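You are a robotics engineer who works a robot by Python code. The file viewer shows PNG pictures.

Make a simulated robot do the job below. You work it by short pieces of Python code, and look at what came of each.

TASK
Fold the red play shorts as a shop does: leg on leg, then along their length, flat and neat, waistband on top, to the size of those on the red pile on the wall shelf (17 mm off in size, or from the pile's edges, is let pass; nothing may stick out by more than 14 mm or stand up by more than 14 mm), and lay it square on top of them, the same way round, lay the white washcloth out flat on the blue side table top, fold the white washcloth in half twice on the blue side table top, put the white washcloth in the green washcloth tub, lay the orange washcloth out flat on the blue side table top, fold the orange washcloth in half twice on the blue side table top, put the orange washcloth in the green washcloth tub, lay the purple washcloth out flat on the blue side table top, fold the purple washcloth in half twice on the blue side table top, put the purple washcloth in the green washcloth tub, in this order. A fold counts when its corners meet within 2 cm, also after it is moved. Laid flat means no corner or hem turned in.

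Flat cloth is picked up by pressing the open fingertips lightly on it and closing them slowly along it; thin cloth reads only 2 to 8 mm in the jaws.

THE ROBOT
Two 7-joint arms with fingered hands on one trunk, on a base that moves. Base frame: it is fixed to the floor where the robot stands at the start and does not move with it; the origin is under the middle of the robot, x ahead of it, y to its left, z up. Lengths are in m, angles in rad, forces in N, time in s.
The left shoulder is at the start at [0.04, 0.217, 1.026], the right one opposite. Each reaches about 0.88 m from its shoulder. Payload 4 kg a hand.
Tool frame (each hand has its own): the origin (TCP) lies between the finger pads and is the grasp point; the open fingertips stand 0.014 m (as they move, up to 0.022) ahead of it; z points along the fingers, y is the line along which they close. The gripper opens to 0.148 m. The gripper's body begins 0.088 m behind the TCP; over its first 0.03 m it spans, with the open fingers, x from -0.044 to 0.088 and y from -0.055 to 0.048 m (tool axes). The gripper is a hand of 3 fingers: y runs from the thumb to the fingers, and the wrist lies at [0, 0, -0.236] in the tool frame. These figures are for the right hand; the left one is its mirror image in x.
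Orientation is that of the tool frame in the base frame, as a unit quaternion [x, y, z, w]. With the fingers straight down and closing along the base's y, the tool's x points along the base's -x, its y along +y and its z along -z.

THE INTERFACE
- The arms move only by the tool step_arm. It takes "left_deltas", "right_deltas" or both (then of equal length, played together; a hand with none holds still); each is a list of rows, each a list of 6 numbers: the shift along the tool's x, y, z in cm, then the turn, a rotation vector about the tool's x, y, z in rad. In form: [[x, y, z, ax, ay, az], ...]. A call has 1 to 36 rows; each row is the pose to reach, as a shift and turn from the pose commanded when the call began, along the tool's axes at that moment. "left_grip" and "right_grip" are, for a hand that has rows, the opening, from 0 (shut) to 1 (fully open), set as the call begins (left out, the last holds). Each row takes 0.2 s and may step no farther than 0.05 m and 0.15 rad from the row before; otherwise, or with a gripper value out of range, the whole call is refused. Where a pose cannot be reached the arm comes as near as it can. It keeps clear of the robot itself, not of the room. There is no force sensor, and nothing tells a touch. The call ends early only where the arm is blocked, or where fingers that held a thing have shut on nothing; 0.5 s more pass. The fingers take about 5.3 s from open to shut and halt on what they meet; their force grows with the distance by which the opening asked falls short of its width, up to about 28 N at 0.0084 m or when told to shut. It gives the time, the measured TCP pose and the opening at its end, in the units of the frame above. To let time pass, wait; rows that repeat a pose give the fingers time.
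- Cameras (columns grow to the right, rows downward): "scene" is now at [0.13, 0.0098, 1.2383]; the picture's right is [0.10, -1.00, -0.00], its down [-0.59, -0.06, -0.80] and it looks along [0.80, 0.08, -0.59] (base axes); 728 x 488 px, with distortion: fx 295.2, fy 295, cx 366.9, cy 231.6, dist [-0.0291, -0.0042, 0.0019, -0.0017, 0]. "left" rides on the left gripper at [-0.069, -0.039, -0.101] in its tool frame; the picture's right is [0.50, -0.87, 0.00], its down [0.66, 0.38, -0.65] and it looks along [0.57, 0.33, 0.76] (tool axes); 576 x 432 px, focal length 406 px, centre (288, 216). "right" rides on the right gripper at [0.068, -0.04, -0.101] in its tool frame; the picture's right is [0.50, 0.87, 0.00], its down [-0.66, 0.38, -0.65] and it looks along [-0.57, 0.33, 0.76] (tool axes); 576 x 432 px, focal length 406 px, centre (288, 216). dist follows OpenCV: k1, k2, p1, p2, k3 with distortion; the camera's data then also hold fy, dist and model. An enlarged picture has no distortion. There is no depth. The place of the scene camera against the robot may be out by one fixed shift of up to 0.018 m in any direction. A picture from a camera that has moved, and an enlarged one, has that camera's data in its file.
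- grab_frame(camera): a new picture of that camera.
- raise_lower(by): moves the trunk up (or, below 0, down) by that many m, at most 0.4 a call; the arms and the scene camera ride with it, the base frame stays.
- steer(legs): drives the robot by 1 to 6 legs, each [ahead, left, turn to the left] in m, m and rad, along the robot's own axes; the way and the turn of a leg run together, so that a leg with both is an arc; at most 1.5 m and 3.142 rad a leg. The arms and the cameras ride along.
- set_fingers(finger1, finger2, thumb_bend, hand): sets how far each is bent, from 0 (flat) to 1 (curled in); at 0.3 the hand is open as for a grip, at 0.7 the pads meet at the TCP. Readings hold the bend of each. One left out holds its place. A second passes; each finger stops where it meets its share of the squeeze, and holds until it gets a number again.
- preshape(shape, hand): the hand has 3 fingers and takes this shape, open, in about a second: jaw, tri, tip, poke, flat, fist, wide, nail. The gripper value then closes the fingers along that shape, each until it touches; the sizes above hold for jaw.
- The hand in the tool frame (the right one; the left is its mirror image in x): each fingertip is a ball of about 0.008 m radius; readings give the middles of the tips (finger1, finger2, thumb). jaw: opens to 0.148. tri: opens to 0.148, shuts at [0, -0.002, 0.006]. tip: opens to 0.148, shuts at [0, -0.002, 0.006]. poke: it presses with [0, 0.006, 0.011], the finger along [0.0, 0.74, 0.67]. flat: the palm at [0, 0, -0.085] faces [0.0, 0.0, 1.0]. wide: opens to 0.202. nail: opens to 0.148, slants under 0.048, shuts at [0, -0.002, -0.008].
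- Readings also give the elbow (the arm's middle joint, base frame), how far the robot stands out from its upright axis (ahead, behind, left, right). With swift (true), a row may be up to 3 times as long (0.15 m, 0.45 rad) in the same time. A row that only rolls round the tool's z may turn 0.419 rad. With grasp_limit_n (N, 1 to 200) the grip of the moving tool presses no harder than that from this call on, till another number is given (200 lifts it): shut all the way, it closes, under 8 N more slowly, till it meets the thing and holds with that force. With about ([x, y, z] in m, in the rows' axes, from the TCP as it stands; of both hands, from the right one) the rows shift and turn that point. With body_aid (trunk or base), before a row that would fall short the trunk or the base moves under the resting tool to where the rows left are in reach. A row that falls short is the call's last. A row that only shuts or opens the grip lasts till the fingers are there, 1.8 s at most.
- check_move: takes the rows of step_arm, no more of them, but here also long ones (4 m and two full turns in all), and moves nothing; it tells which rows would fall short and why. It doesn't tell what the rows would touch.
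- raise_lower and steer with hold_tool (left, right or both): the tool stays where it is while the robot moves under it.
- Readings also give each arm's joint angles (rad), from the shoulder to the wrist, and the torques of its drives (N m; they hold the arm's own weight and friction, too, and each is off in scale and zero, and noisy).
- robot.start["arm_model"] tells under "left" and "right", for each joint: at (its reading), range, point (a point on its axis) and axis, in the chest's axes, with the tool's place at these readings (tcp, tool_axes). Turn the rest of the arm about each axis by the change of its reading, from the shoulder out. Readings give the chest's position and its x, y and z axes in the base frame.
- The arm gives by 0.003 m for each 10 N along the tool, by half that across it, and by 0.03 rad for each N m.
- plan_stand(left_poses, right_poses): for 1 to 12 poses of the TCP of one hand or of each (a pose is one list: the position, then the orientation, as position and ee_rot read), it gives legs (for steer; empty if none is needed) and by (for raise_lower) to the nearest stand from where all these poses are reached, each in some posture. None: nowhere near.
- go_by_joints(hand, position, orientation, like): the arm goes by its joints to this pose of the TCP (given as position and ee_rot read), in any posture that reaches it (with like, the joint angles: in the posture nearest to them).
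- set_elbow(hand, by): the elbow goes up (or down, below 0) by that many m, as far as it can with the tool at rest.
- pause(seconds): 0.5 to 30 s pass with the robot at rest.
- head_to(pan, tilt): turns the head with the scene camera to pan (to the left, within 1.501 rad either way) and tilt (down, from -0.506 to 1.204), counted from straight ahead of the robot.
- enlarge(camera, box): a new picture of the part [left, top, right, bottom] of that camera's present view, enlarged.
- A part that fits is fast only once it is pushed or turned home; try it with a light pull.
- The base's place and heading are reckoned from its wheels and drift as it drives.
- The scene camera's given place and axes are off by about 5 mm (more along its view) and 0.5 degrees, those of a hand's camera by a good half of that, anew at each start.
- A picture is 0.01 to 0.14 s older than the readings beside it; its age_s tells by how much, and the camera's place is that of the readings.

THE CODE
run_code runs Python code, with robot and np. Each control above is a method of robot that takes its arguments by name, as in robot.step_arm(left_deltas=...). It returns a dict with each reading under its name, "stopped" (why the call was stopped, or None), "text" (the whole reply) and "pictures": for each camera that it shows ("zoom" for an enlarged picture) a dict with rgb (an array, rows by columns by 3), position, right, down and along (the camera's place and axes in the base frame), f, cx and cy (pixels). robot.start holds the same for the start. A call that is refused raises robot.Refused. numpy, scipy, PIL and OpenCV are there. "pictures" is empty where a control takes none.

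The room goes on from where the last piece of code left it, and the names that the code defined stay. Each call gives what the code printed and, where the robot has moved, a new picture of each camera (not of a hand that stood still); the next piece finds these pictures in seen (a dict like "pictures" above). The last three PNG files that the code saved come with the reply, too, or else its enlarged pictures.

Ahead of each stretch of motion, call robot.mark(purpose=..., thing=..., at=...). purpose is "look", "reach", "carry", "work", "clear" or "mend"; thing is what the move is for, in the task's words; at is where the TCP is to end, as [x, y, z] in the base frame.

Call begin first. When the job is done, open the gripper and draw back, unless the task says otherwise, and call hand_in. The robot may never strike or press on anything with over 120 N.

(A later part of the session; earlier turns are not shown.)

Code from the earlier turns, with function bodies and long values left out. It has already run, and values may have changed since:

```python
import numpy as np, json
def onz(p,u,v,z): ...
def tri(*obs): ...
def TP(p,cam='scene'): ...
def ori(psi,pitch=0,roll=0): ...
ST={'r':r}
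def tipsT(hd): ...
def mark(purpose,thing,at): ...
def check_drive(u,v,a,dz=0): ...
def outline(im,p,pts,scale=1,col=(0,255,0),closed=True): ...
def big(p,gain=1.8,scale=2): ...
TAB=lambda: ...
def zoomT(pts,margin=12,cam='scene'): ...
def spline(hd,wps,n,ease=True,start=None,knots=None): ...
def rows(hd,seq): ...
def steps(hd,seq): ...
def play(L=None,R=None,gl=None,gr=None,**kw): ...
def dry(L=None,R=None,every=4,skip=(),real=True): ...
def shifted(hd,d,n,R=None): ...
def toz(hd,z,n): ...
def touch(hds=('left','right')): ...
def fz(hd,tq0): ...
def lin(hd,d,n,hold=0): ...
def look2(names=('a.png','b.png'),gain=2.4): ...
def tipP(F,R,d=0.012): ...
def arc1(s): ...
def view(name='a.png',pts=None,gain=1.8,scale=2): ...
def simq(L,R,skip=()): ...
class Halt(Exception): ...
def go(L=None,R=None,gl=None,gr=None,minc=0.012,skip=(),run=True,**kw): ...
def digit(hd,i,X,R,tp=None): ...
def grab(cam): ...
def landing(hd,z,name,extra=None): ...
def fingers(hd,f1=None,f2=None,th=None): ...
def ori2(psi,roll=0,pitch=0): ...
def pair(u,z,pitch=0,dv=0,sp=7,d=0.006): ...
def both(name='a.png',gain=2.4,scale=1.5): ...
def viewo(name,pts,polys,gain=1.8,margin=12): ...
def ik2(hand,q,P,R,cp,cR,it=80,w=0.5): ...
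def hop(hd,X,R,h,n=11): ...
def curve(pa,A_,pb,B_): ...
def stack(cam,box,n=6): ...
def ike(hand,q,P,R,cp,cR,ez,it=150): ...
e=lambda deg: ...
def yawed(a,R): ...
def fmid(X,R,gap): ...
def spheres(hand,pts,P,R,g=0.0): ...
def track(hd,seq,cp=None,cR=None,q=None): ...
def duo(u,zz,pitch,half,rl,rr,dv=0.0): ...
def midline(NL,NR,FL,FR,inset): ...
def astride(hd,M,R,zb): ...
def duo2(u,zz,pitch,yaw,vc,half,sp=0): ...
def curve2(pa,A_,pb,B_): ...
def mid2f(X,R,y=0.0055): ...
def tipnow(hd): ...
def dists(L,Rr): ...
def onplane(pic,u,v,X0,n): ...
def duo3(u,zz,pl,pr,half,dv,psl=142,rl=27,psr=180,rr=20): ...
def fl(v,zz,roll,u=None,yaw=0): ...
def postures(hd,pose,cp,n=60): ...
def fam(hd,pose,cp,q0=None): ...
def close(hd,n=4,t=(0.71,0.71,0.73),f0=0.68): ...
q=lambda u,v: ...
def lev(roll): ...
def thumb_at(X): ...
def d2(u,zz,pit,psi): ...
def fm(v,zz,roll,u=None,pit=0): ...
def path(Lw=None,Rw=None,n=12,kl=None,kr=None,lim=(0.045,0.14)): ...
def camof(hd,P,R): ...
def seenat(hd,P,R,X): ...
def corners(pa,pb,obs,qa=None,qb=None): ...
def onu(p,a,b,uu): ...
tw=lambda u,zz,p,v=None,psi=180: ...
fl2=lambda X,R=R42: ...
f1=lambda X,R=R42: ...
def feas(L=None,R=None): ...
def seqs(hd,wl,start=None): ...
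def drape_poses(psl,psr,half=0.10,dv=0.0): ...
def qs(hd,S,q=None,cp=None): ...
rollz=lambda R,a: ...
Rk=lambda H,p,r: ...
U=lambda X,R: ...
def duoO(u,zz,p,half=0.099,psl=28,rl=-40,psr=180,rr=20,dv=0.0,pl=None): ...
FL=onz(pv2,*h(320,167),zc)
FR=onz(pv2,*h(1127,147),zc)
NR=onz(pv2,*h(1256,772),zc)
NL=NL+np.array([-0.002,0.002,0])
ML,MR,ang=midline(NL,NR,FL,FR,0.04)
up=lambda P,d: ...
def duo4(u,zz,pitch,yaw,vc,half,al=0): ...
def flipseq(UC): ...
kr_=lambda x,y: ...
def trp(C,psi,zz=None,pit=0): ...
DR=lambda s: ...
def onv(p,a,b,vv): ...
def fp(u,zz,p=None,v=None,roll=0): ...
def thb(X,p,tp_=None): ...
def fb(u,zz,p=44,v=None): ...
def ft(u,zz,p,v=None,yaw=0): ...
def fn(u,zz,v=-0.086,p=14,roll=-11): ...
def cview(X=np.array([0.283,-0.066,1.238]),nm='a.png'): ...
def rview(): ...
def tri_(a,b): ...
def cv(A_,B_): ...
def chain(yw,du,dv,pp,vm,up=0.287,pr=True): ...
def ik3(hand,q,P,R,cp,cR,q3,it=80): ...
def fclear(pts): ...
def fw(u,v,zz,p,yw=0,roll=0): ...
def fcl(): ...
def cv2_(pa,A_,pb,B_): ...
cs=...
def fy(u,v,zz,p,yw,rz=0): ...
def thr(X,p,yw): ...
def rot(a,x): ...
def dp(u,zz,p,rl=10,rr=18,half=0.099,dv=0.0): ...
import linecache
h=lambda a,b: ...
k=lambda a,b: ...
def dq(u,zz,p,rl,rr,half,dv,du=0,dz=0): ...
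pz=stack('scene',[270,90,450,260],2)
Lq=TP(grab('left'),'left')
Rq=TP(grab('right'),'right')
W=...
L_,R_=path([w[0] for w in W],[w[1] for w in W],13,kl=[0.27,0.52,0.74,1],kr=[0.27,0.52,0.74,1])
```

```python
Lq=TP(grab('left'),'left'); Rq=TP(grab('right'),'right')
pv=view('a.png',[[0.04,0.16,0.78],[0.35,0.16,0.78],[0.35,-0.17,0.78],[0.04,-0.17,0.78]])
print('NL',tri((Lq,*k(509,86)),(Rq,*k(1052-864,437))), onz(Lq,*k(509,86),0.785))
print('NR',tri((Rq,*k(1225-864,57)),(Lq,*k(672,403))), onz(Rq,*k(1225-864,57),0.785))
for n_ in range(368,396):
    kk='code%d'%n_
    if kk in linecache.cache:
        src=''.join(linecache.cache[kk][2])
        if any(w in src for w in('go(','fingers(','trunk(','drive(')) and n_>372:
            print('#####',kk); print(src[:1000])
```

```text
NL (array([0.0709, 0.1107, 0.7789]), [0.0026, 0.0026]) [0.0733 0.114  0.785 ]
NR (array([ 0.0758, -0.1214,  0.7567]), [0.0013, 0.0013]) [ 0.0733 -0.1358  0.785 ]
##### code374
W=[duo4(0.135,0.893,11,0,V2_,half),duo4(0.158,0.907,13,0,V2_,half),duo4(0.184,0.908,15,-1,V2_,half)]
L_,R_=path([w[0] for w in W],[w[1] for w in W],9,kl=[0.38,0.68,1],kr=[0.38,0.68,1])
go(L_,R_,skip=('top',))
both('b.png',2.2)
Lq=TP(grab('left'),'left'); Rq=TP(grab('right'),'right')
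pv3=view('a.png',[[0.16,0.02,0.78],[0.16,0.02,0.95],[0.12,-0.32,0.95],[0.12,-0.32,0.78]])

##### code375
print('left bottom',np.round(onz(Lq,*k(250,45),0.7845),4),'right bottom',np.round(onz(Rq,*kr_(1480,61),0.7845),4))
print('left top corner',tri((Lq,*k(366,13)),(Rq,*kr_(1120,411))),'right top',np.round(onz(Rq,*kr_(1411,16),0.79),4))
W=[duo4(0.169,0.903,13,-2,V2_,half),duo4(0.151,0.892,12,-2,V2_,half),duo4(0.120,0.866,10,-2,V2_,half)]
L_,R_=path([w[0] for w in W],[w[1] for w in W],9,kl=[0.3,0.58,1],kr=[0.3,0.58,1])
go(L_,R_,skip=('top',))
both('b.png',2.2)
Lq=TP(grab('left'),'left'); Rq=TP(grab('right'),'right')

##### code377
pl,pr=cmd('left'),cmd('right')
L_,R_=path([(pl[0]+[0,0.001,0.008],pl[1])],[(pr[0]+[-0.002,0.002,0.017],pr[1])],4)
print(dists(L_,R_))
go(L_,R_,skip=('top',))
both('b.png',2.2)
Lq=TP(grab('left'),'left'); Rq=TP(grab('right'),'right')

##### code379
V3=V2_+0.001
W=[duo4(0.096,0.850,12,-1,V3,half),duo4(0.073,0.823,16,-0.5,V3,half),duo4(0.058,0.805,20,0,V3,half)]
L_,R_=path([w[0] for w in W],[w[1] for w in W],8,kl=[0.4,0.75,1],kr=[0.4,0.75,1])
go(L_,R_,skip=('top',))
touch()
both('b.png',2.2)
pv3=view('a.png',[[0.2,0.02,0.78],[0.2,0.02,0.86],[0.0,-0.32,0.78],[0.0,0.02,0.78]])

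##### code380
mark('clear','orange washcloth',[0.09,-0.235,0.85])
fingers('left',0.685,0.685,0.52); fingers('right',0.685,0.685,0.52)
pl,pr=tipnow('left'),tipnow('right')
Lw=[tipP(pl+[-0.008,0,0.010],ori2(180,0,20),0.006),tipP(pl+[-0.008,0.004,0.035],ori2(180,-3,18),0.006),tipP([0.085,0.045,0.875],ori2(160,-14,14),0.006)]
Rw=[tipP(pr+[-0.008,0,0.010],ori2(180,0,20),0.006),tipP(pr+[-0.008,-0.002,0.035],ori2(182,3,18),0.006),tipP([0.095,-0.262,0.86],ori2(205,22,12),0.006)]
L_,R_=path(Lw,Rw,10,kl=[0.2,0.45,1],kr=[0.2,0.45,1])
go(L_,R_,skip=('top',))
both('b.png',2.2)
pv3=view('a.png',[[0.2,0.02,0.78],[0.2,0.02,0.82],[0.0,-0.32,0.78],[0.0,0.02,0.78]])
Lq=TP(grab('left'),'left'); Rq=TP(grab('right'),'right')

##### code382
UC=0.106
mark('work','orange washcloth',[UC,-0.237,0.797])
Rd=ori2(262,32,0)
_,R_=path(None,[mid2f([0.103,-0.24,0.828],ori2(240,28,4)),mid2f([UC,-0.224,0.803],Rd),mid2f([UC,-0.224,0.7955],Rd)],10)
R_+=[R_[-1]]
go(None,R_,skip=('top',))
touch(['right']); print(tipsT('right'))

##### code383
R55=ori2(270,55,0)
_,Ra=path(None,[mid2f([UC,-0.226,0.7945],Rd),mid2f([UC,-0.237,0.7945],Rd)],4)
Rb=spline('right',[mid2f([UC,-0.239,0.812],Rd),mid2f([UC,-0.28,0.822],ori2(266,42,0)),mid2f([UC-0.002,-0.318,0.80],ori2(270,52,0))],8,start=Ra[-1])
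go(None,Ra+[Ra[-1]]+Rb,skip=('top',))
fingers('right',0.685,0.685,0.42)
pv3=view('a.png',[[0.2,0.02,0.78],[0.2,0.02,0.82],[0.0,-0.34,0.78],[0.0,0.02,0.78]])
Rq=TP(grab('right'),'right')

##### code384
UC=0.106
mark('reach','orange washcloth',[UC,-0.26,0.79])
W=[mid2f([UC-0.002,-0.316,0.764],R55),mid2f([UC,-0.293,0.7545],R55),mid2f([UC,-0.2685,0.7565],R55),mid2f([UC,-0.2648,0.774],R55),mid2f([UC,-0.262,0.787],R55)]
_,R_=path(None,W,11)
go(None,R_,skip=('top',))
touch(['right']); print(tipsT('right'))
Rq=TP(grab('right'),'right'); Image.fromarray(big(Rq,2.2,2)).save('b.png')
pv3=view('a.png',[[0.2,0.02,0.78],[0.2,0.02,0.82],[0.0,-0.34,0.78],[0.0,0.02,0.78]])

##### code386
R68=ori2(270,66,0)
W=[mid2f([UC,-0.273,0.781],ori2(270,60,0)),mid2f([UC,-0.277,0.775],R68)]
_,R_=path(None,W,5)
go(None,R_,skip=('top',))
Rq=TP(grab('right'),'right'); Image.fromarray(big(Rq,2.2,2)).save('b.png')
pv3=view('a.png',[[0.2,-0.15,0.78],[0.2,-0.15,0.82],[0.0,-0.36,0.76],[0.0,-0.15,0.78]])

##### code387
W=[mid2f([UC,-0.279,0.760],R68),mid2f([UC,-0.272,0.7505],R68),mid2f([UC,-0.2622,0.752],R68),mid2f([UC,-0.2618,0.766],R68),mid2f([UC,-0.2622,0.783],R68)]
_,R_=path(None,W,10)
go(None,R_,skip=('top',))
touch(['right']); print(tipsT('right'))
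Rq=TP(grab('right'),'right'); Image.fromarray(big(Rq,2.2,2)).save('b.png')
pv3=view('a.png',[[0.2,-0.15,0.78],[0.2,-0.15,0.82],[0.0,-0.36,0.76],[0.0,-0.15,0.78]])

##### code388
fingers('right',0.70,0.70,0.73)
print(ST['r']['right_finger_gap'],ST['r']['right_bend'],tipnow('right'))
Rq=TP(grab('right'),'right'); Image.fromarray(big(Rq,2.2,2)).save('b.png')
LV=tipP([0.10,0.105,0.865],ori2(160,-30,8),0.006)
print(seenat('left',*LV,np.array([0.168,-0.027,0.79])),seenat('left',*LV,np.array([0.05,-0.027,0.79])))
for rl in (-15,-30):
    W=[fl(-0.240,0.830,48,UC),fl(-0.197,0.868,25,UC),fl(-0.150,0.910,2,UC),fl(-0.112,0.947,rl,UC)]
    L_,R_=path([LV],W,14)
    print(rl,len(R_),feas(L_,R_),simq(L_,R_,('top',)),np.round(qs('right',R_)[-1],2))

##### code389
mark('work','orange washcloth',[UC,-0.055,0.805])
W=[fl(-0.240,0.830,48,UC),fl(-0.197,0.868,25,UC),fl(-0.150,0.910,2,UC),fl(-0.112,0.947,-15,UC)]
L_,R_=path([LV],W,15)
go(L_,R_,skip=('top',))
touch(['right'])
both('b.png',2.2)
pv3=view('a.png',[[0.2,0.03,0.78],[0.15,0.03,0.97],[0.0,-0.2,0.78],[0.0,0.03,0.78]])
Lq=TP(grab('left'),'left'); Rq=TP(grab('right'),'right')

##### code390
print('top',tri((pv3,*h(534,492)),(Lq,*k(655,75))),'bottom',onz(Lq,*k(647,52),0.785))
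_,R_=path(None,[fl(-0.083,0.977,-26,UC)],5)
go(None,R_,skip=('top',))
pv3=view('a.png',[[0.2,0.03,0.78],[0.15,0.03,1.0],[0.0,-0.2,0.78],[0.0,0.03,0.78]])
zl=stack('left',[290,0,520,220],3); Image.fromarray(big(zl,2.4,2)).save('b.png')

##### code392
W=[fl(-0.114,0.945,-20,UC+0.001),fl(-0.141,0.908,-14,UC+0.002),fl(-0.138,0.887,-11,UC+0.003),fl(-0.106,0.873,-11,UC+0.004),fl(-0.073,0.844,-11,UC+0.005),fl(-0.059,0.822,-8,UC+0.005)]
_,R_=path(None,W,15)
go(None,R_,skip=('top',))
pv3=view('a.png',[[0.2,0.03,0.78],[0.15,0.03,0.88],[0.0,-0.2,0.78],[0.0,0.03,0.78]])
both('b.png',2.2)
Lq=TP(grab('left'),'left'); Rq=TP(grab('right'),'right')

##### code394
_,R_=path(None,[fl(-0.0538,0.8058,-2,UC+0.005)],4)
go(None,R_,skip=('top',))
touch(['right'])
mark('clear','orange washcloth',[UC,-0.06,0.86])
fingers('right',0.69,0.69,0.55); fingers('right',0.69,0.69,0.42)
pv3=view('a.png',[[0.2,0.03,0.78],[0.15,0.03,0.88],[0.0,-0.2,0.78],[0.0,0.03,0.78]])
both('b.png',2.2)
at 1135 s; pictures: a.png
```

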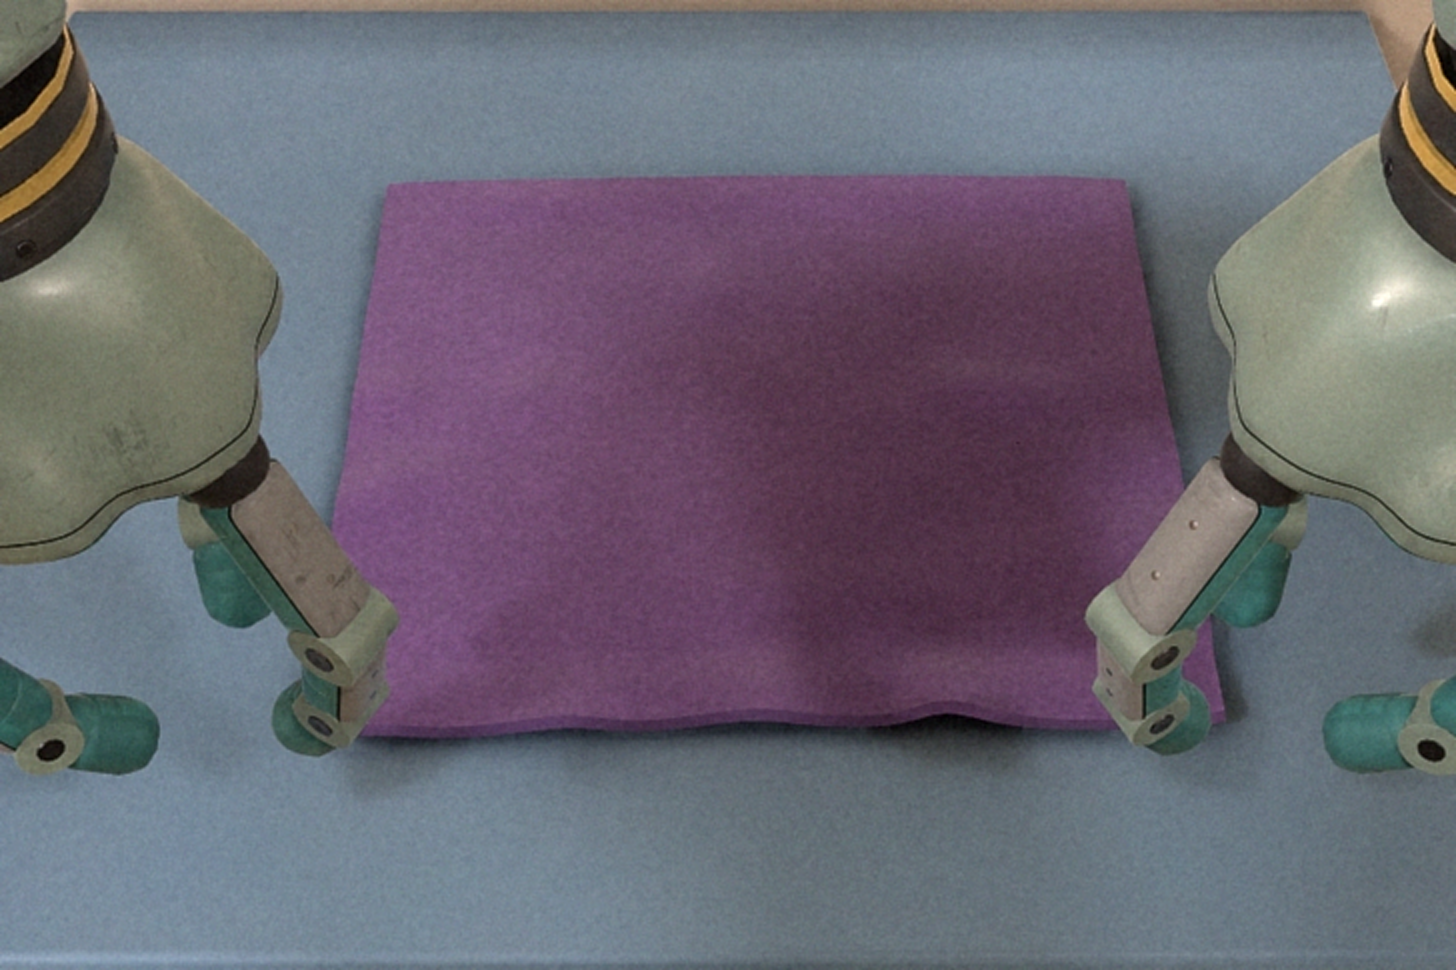

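```python
try: print('orange was',FL,FR,NR,NL,ang)
except Exception as ex: print(ex)
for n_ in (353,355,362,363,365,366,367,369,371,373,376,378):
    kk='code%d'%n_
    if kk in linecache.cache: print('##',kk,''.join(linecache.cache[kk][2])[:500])
zc=0.785
FL=onz(pv,*h(387,185),zc); FR=onz(pv,*h(1126,181),zc); NR=onz(pv,*h(1225,712),zc)
NLc=onz(Lq,*k(511,88),0.786); NRc=onz(Rq,*k(1225-864,57),zc)
print(FL,FR,NR,'hand cams',NLc,NRc)
print('left hem',[np.round(onz(pv,*h(*p_),zc),4) for p_ in ((365,330),(345,455),(331,530))],'right hem',[np.round(onz(pv,*h(*p_),zc),4) for p_ in ((1150,300),(1180,470),(1213,640))])
print('far hem',[np.round(onz(pv,*h(*p_),zc),4) for p_ in ((500,180),(750,177),(1000,178))],'near hem',[np.round(onz(pv,*h(*p_),zc),4) for p_ in ((400,724),(640,719),(840,715),(1090,720))])
```

```text
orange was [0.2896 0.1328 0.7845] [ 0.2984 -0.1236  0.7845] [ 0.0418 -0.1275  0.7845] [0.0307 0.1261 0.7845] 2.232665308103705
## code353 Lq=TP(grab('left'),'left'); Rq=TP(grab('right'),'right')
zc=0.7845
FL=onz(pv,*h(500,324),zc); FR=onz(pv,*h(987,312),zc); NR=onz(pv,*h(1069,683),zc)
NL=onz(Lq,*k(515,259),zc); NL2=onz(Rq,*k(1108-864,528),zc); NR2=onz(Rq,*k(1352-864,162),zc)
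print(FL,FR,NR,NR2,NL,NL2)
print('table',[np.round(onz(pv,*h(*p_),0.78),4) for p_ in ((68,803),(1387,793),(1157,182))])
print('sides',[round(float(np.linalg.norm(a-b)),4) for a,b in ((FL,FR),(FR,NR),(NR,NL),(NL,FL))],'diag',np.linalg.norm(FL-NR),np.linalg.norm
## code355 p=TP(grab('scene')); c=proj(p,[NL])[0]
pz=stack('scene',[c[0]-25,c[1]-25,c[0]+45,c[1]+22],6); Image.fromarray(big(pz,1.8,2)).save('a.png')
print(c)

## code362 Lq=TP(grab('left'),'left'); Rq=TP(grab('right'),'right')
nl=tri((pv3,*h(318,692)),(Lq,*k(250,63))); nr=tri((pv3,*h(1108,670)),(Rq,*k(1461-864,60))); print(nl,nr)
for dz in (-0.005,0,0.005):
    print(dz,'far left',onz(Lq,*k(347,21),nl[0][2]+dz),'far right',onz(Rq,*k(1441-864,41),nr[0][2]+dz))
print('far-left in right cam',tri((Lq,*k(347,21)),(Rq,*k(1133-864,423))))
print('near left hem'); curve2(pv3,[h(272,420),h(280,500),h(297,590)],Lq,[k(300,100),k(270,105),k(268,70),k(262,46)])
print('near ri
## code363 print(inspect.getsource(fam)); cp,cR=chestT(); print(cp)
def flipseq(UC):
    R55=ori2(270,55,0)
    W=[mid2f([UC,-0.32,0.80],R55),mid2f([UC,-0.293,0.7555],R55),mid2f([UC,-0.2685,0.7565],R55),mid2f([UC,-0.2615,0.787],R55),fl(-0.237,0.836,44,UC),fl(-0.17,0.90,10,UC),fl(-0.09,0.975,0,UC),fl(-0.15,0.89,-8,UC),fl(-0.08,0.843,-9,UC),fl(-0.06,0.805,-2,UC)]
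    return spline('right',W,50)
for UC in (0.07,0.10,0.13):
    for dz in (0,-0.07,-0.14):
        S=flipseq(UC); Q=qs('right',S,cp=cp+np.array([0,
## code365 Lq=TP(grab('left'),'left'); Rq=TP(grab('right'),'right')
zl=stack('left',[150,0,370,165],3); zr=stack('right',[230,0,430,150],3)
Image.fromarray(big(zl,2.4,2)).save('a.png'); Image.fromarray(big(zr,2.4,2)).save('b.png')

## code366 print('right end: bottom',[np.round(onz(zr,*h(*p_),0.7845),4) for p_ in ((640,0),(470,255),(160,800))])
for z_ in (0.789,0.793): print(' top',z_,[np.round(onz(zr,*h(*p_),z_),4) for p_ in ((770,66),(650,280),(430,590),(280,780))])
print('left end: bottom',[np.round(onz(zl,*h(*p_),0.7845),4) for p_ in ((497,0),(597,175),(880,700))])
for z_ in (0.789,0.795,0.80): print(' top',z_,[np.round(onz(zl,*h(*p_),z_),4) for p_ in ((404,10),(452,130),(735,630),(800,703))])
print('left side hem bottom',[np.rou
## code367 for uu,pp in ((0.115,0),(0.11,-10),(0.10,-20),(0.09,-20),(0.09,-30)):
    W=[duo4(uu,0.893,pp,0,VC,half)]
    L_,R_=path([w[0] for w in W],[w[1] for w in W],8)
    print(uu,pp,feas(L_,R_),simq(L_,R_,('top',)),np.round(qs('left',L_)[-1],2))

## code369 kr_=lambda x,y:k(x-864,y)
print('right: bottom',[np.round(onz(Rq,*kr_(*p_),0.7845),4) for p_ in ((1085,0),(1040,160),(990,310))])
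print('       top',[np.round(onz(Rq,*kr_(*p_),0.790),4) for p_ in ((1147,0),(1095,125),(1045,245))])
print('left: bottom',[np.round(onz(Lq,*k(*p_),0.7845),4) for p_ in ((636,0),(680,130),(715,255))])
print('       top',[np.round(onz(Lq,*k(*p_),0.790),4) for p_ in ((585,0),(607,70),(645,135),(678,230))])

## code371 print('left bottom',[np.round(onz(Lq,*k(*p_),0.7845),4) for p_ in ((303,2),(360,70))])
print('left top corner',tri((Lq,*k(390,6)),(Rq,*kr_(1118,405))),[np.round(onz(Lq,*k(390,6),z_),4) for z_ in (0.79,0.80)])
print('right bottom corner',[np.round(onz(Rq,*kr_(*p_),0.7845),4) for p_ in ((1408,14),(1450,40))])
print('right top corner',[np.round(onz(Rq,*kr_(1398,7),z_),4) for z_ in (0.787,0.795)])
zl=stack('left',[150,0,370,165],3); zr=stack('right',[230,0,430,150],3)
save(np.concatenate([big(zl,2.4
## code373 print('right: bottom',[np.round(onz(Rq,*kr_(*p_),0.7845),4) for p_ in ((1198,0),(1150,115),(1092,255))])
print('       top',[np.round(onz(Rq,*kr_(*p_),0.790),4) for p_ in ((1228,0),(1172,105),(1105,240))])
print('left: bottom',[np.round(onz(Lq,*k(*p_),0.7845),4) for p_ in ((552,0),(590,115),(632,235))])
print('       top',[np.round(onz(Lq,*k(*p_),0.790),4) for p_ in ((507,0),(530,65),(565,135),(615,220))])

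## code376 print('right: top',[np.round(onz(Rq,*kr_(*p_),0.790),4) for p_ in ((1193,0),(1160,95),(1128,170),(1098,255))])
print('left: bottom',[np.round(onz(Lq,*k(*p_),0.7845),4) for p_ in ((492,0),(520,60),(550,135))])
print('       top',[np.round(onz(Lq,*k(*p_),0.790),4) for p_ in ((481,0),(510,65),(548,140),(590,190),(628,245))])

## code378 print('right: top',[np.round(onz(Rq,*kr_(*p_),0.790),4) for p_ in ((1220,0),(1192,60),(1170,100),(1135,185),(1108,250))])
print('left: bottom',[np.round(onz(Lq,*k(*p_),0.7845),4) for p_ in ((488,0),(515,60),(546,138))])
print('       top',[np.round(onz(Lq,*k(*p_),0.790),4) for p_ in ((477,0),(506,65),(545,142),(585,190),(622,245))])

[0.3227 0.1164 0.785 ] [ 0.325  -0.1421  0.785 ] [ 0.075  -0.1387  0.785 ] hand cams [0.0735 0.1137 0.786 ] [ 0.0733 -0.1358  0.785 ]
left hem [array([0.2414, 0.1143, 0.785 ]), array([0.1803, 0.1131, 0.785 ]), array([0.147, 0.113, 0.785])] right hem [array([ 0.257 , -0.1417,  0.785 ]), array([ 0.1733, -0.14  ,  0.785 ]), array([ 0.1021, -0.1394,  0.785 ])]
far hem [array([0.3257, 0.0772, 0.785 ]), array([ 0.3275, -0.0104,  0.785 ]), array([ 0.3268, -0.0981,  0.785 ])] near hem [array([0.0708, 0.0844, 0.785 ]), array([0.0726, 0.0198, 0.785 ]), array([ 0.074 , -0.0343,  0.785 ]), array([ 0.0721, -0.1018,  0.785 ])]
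at 1135 s; pictures: none, as the robot has not moved
```

```python
tot=0
for n_ in [381,385,391,393]+list(range(395,418)):
    kk='code%d'%n_
    if kk in linecache.cache:
        src=''.join(linecache.cache[kk][2])[:760]; print('##',kk,src); tot+=len(src)
        if tot>14500: break
```

```text
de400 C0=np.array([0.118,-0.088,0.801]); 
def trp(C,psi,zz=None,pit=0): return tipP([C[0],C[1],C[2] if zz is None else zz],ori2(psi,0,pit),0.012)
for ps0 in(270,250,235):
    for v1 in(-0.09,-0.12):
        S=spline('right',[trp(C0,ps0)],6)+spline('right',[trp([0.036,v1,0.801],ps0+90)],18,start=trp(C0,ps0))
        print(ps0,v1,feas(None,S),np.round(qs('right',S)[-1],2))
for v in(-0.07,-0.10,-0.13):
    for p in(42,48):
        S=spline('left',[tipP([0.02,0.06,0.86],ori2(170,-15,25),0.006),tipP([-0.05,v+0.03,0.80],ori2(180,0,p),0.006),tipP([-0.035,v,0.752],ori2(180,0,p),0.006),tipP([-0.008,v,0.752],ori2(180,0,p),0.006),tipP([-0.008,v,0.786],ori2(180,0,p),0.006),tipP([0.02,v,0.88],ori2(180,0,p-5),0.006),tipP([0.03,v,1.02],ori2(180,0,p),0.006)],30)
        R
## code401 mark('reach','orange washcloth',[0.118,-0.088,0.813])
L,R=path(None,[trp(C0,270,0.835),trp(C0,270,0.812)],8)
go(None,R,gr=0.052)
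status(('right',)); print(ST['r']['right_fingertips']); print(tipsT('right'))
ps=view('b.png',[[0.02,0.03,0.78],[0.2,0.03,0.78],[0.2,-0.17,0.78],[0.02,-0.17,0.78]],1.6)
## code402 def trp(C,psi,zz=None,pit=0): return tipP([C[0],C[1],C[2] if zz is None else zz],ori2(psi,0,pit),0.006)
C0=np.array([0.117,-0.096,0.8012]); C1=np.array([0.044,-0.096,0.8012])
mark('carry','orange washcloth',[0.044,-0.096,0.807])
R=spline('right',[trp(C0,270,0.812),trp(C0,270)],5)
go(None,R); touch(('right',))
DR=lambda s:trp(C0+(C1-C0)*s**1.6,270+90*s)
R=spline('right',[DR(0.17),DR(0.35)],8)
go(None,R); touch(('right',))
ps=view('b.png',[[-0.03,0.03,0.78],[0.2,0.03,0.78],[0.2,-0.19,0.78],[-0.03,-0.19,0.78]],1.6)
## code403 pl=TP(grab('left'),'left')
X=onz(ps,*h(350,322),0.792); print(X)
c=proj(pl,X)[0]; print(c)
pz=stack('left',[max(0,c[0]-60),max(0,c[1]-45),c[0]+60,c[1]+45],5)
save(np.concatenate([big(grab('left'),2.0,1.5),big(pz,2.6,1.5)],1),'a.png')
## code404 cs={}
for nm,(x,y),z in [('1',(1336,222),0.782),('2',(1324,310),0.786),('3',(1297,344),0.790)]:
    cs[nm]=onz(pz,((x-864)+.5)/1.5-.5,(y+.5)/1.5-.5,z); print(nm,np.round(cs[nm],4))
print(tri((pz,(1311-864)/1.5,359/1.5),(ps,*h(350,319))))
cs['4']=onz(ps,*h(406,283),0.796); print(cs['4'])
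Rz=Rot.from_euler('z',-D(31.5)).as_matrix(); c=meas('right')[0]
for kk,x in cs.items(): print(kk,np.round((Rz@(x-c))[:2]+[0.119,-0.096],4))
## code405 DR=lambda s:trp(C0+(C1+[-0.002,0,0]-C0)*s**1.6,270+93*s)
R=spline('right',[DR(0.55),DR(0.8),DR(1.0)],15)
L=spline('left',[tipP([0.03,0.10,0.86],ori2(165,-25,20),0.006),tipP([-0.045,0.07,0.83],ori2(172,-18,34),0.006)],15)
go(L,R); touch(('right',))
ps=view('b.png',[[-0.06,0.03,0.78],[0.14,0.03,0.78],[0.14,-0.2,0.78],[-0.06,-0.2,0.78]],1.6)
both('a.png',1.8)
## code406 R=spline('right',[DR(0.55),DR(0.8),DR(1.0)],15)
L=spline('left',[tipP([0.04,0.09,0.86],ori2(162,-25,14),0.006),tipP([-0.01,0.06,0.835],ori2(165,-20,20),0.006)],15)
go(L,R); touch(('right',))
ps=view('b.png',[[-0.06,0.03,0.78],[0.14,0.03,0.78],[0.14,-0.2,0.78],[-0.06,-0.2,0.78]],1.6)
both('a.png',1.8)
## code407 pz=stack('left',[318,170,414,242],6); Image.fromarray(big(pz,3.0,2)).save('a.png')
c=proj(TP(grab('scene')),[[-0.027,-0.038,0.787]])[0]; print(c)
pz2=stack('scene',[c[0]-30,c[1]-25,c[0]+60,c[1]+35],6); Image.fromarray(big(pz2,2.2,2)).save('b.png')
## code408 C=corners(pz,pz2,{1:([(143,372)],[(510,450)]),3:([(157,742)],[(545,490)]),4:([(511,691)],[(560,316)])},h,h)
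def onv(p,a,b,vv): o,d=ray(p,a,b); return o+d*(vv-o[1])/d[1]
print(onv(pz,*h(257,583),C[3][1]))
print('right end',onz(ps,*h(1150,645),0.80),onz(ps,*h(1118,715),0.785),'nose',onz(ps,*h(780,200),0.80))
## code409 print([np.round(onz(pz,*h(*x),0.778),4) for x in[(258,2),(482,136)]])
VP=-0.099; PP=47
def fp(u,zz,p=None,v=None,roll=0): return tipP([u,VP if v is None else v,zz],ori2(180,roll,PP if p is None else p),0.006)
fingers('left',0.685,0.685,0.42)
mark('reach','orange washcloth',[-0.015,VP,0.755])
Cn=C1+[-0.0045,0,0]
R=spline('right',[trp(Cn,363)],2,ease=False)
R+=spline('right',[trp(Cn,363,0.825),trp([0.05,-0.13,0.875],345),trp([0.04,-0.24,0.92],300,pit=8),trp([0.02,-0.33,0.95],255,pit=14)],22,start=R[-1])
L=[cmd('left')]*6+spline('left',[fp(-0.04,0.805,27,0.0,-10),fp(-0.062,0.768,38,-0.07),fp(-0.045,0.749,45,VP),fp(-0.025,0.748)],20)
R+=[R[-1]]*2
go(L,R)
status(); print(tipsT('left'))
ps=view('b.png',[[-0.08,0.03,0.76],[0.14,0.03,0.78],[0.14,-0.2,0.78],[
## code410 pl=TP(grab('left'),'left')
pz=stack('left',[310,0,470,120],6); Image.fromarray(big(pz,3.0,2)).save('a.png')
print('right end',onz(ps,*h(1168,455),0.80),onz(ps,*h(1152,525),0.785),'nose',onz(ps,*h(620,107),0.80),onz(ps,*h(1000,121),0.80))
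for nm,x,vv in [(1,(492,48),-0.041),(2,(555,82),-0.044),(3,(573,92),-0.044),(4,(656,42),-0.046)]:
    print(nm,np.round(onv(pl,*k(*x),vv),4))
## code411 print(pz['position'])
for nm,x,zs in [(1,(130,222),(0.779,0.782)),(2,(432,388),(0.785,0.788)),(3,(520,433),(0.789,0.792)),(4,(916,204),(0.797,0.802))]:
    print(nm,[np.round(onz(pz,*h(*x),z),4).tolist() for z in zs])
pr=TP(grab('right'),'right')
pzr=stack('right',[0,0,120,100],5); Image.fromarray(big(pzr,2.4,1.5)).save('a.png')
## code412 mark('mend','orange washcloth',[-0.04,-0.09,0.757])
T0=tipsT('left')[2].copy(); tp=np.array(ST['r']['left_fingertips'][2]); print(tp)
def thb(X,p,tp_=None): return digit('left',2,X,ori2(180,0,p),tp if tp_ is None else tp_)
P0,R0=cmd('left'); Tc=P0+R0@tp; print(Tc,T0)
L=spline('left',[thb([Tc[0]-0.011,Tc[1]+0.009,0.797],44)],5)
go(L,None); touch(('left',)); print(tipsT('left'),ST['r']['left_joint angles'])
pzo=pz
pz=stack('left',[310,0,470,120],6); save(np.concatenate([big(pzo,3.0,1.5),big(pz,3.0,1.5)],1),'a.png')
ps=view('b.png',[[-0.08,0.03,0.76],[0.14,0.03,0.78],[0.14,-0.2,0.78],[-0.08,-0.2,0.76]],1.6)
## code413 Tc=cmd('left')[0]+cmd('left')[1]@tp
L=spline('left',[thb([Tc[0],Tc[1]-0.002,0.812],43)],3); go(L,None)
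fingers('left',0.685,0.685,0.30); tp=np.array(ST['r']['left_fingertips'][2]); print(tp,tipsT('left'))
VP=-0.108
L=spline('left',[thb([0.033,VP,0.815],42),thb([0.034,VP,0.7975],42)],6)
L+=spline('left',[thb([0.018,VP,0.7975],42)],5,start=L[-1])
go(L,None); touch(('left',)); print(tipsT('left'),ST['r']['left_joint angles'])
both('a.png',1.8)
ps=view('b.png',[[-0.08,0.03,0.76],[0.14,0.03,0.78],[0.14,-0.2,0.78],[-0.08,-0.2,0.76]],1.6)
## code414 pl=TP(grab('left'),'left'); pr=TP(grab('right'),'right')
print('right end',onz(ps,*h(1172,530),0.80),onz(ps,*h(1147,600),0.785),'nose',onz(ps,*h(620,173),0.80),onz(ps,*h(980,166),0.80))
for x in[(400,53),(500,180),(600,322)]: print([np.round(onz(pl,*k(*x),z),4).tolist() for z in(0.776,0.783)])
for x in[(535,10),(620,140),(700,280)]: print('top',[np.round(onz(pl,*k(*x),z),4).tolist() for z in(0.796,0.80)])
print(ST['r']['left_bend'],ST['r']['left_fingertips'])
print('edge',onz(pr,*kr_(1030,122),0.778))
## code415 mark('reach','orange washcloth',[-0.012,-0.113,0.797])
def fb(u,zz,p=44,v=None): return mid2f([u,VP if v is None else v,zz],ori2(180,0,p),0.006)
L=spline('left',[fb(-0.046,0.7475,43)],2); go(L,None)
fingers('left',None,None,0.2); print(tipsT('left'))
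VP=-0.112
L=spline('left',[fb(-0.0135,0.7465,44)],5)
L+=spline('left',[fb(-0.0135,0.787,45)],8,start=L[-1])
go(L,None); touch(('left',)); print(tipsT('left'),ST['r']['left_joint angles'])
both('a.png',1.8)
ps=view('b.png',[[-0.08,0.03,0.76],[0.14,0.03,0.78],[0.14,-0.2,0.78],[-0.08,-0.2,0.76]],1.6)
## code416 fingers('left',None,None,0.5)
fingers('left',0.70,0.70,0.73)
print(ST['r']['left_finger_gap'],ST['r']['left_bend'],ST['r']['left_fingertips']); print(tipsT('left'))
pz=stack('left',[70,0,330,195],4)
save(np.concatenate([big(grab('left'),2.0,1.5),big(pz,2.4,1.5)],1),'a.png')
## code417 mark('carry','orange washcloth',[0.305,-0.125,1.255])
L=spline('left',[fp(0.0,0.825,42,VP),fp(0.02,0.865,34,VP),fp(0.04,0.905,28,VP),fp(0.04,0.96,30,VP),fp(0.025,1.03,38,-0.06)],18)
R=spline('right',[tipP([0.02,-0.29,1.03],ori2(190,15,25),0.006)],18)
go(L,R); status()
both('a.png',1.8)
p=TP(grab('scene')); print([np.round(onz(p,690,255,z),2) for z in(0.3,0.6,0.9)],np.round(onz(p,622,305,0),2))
at 1135 s; pictures: none, as the robot has not moved
```

```python
try:
    for kk,x in cs.items(): print(kk,np.round(x,4),'along end dir %.1f'%(1000*(x-cs['1'])@e(121.5)),'along open dir %.1f'%(1000*(x-cs['1'])@e(31.5)))
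except Exception as ex: print(ex,cs)
tot=0
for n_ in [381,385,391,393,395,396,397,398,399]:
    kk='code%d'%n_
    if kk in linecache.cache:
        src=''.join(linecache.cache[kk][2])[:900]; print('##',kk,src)
```

```text
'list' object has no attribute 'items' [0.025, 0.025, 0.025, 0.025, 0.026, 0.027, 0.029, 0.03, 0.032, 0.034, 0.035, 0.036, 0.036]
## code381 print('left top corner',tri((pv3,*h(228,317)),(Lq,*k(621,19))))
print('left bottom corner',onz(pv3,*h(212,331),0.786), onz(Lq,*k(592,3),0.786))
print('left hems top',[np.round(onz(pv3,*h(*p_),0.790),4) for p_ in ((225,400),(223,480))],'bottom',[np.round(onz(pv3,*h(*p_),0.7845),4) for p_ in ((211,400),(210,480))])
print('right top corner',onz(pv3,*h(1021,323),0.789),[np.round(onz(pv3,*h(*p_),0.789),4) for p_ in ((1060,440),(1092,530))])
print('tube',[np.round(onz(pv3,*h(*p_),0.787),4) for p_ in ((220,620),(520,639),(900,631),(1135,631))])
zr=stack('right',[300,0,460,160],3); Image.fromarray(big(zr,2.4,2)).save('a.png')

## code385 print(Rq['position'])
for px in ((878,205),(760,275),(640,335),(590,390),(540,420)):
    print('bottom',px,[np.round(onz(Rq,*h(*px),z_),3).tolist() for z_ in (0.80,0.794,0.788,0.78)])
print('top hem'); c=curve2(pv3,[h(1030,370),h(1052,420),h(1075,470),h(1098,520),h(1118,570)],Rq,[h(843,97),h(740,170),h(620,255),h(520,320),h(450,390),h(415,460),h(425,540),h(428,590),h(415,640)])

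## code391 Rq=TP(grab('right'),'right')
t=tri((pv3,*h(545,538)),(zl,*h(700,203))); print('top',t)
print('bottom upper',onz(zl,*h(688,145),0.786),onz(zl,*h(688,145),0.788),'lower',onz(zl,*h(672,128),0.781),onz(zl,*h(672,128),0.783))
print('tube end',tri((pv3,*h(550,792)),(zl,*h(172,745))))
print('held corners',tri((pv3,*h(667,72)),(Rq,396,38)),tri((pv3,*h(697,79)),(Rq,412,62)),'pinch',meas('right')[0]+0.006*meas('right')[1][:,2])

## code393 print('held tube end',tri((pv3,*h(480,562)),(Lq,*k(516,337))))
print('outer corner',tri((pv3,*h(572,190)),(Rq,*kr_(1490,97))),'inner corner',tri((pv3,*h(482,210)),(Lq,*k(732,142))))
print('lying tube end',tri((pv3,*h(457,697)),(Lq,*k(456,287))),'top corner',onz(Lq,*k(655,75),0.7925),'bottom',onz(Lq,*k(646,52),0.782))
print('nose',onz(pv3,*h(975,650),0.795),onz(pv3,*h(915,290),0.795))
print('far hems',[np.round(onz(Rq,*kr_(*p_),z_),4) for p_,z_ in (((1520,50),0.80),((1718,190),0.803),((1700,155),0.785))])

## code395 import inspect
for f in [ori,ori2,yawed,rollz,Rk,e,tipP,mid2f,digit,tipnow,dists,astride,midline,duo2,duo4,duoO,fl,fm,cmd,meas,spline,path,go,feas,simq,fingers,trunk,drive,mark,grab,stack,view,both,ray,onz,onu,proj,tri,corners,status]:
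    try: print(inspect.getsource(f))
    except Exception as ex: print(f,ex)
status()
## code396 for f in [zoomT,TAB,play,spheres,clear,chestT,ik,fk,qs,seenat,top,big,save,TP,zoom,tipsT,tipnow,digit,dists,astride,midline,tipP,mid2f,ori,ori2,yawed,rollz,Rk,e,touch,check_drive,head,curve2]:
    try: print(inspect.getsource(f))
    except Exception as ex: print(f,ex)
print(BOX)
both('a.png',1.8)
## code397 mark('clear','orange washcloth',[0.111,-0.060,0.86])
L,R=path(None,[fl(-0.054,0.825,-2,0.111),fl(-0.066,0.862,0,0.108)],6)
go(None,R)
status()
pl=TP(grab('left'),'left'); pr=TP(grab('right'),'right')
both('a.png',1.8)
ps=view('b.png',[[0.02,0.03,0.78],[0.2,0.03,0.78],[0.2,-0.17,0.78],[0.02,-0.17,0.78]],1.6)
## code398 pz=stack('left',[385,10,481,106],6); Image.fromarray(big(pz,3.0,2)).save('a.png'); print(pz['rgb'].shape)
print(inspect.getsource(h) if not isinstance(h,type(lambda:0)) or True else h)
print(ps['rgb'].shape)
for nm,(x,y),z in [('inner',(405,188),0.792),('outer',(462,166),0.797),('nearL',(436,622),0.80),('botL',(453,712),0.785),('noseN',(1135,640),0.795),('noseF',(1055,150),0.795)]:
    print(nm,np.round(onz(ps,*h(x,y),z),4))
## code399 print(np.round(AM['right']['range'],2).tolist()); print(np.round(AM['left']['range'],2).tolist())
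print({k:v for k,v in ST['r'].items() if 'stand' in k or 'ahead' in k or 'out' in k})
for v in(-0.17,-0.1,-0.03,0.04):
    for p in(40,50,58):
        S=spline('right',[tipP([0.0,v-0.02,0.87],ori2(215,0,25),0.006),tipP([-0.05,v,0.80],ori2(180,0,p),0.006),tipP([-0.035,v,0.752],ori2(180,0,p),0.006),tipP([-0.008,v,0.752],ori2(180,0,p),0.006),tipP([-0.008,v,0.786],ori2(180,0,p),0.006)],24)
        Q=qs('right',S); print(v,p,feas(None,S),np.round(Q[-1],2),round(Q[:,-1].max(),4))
at 1135 s; pictures: none, as the robot has not moved
```

```python
NL=np.array([0.0715,0.1140,zc]); NR=np.array([0.074,-0.1372,zc]); FL=np.array([0.3232,0.116,zc]); FR=np.array([0.325,-0.141,zc])
ML,MR,ang=midline(NL,NR,FL,FR,0.04); print(ML,MR,ang)
AL=-8; RA=ori(180+ang+AL)
tw=np.array([[0.009,0.0055,0.006],[-0.009,0.0055,0.006],[0,-0.0455,0.006]])
def astr(M,R,zb,t=tw):
    m=((t[0]+t[1])/2+t[2])/2; m[2]=0.006; return (np.array([M[0],M[1],zb])-R@m,R)
PL=astr(ML+0.0035*e(ang),RA,0.7888); PR=astr(MR+0.0035*e(ang),RA,0.7888)
up=lambda P,d:(P[0]+np.array([0,0,d]),P[1])
L_,R_=path([up(PL,0.03),PL],[up(PR,0.03),PR],14)
print(PL[0],PR[0],feas(L_,R_),simq(L_,R_,('top',)),np.round(qs('left',L_)[-1],2),np.round(qs('right',R_)[-1],2))
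Rq=TP(grab('right'),'right')
print(ST['r']['left_fingertips'],ST['r']['left_bend'])
```

```text
[0.1977 0.075  0.785 ] [ 0.1992 -0.0991  0.785 ] 0.48478152833340005
[0.1814 0.0776 0.7948] [ 0.1828 -0.0965  0.7948] ok ((0.061, 'shelf', 12, 'right', 9), (0.064, 12, 12, 10), np.float64(0.0002)) [ 1.75  0.04 -2.18  0.77 -1.46  1.57 -0.    0.  ] [ 1.75  0.12 -2.11  0.82 -1.55  1.58  0.27  0.  ]
[[-0.0221, 0.0133, 0.0054], [0.0212, 0.0126, 0.006], [0.0003, -0.0265, 0.0065]] [0.6, 0.61, 0.6]
at 1135 s; pictures: scene
```

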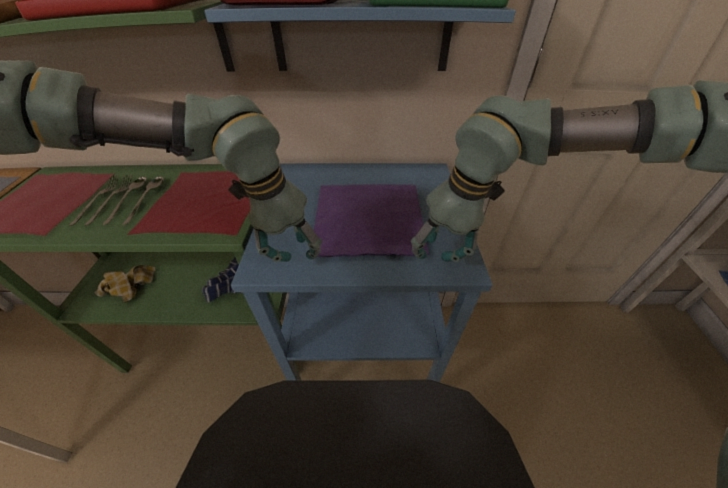

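```python
mark('reach','purple washcloth',PR[0])
fingers('left',0.685,0.685,0.50); fingers('right',0.685,0.685,0.50)
print(ST['r']['left_fingertips'],ST['r']['right_fingertips'])
PL=astride('left',ML+0.0035*e(ang),RA,0.7888); PR=astride('right',MR+0.0035*e(ang),RA,0.7888)
bk=lambda P,du,d:(P[0]+np.array([du,0,d]),P[1])
L_,R_=path([bk(PL,-0.02,0.045),up(PL,0.012),PL],[bk(PR,-0.02,0.045),up(PR,0.012),PR],15,kl=[0.58,0.85,1],kr=[0.58,0.85,1])
go(L_+[L_[-1]],R_+[R_[-1]],skip=('top',))
touch(); print(tipsT('left'),tipsT('right'))
pv3=view('a.png',[[0.04,0.16,0.78],[0.35,0.16,0.78],[0.35,-0.17,0.78],[0.04,-0.17,0.78]])
```

```text
[[-0.0098, 0.0058, 0.0062], [0.0099, 0.0062, 0.0063], [0.0004, -0.0453, 0.0056]] [[0.0099, 0.0063, 0.0061], [-0.0101, 0.0058, 0.0066], [0.0007, -0.0451, 0.0065]]
plan: rows 16 room (0.06, 'shelf', 12, 'right', 8) arms (0.064, 12, 12, 8) ik 0.0002
  left zc 0.7948 err [ 1.9 -0.5  2.1] rot [-0.004 -0.002  0.002] tips z [0.7906 0.7906 0.7914] gap 0.0365 tq [18.85, -0.47, 3.31, -2.98, 0.0]
  right zc 0.7948 err [1.8 0.4 1.8] rot [ 0.001 -0.001 -0.002] tips z [0.7905 0.79   0.7902] gap 0.0367 tq [23.87, -0.02, 4.86, -3.54, 0.16]
[[0.1792 0.0877 0.7906]
 [0.1762 0.0683 0.7906]
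 [0.2285 0.0711 0.7914]] [[ 0.1775 -0.1047  0.7905]
 [ 0.1807 -0.085   0.79  ]
 [ 0.2297 -0.1024  0.7902]]
at 1140 s; pictures: scene, right, left, a.png
```

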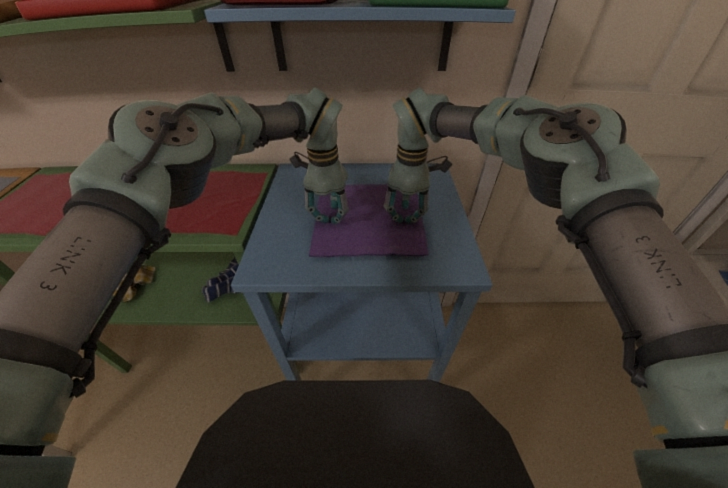

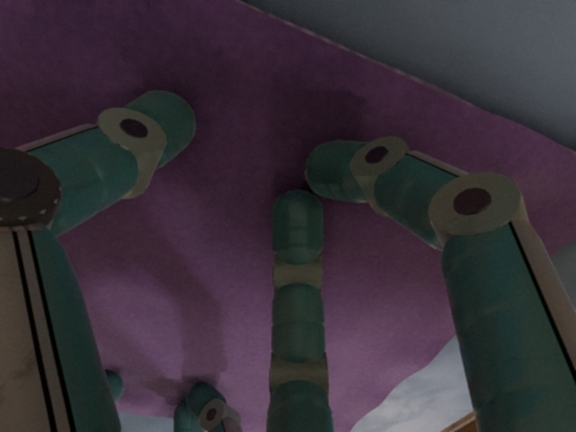

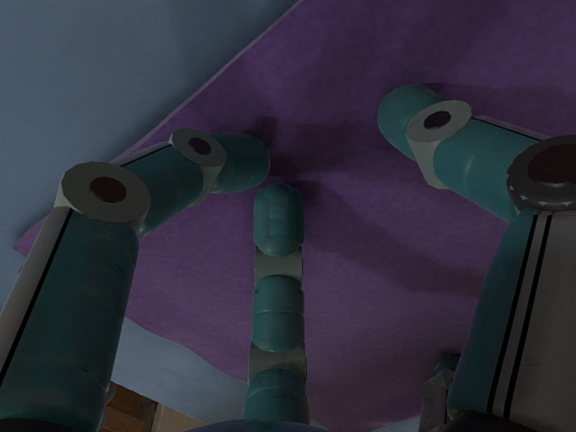

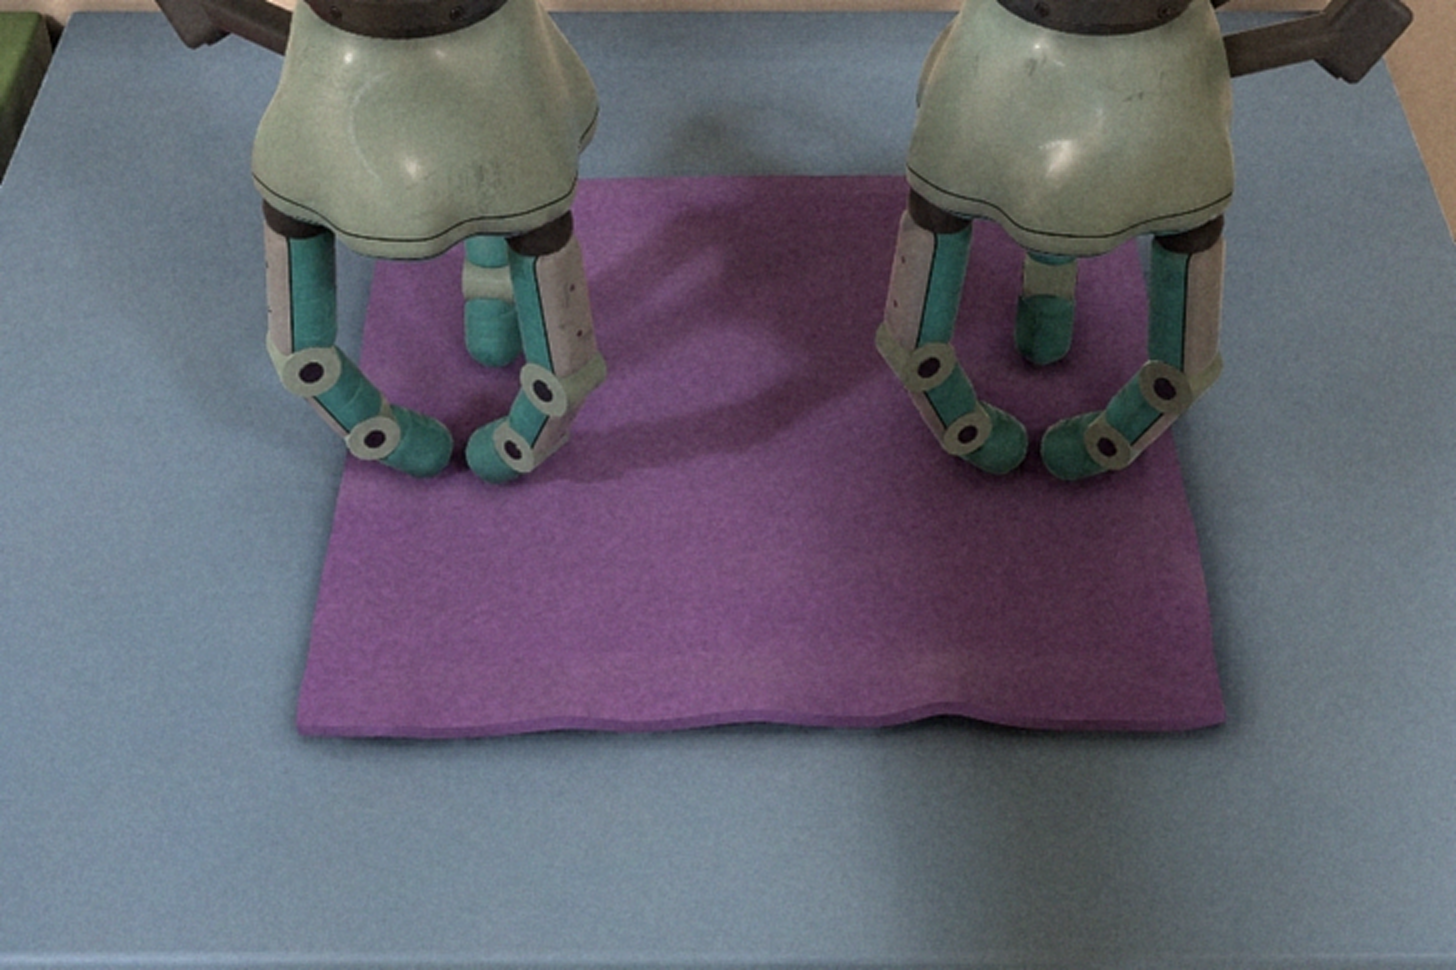

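```python
mark('work','purple washcloth',[0.19,-0.24,0.94])
fingers('right',0.685,0.685,0.60)
fingers('left',0.70,0.70,0.73)
fingers('right',0.70,0.70,0.73)
touch(); print(ST['r']['left_bend'],ST['r']['right_bend'])
pv3=view('a.png',[[0.04,0.16,0.78],[0.35,0.16,0.78],[0.35,-0.17,0.78],[0.04,-0.17,0.78]])
both('b.png',2.2)
```

```text
left zc 0.7948 err [ 2.8 -0.5  3. ] rot [-0.004 -0.004  0.002] tips z [0.7915 0.7914 0.7915] gap 0.0046 tq [17.08, -0.26, 2.46, -1.74, 0.17]
  right zc 0.7948 err [2.6 0.3 2.7] rot [ 0.002 -0.004 -0.002] tips z [0.7911 0.7906 0.7905] gap 0.0051 tq [22.21, 0.01, 3.76, -2.47, 0.29]
[0.69, 0.68, 0.7] [0.68, 0.69, 0.69]
at 1143 s; pictures: scene, right, left, a.png, b.png
```

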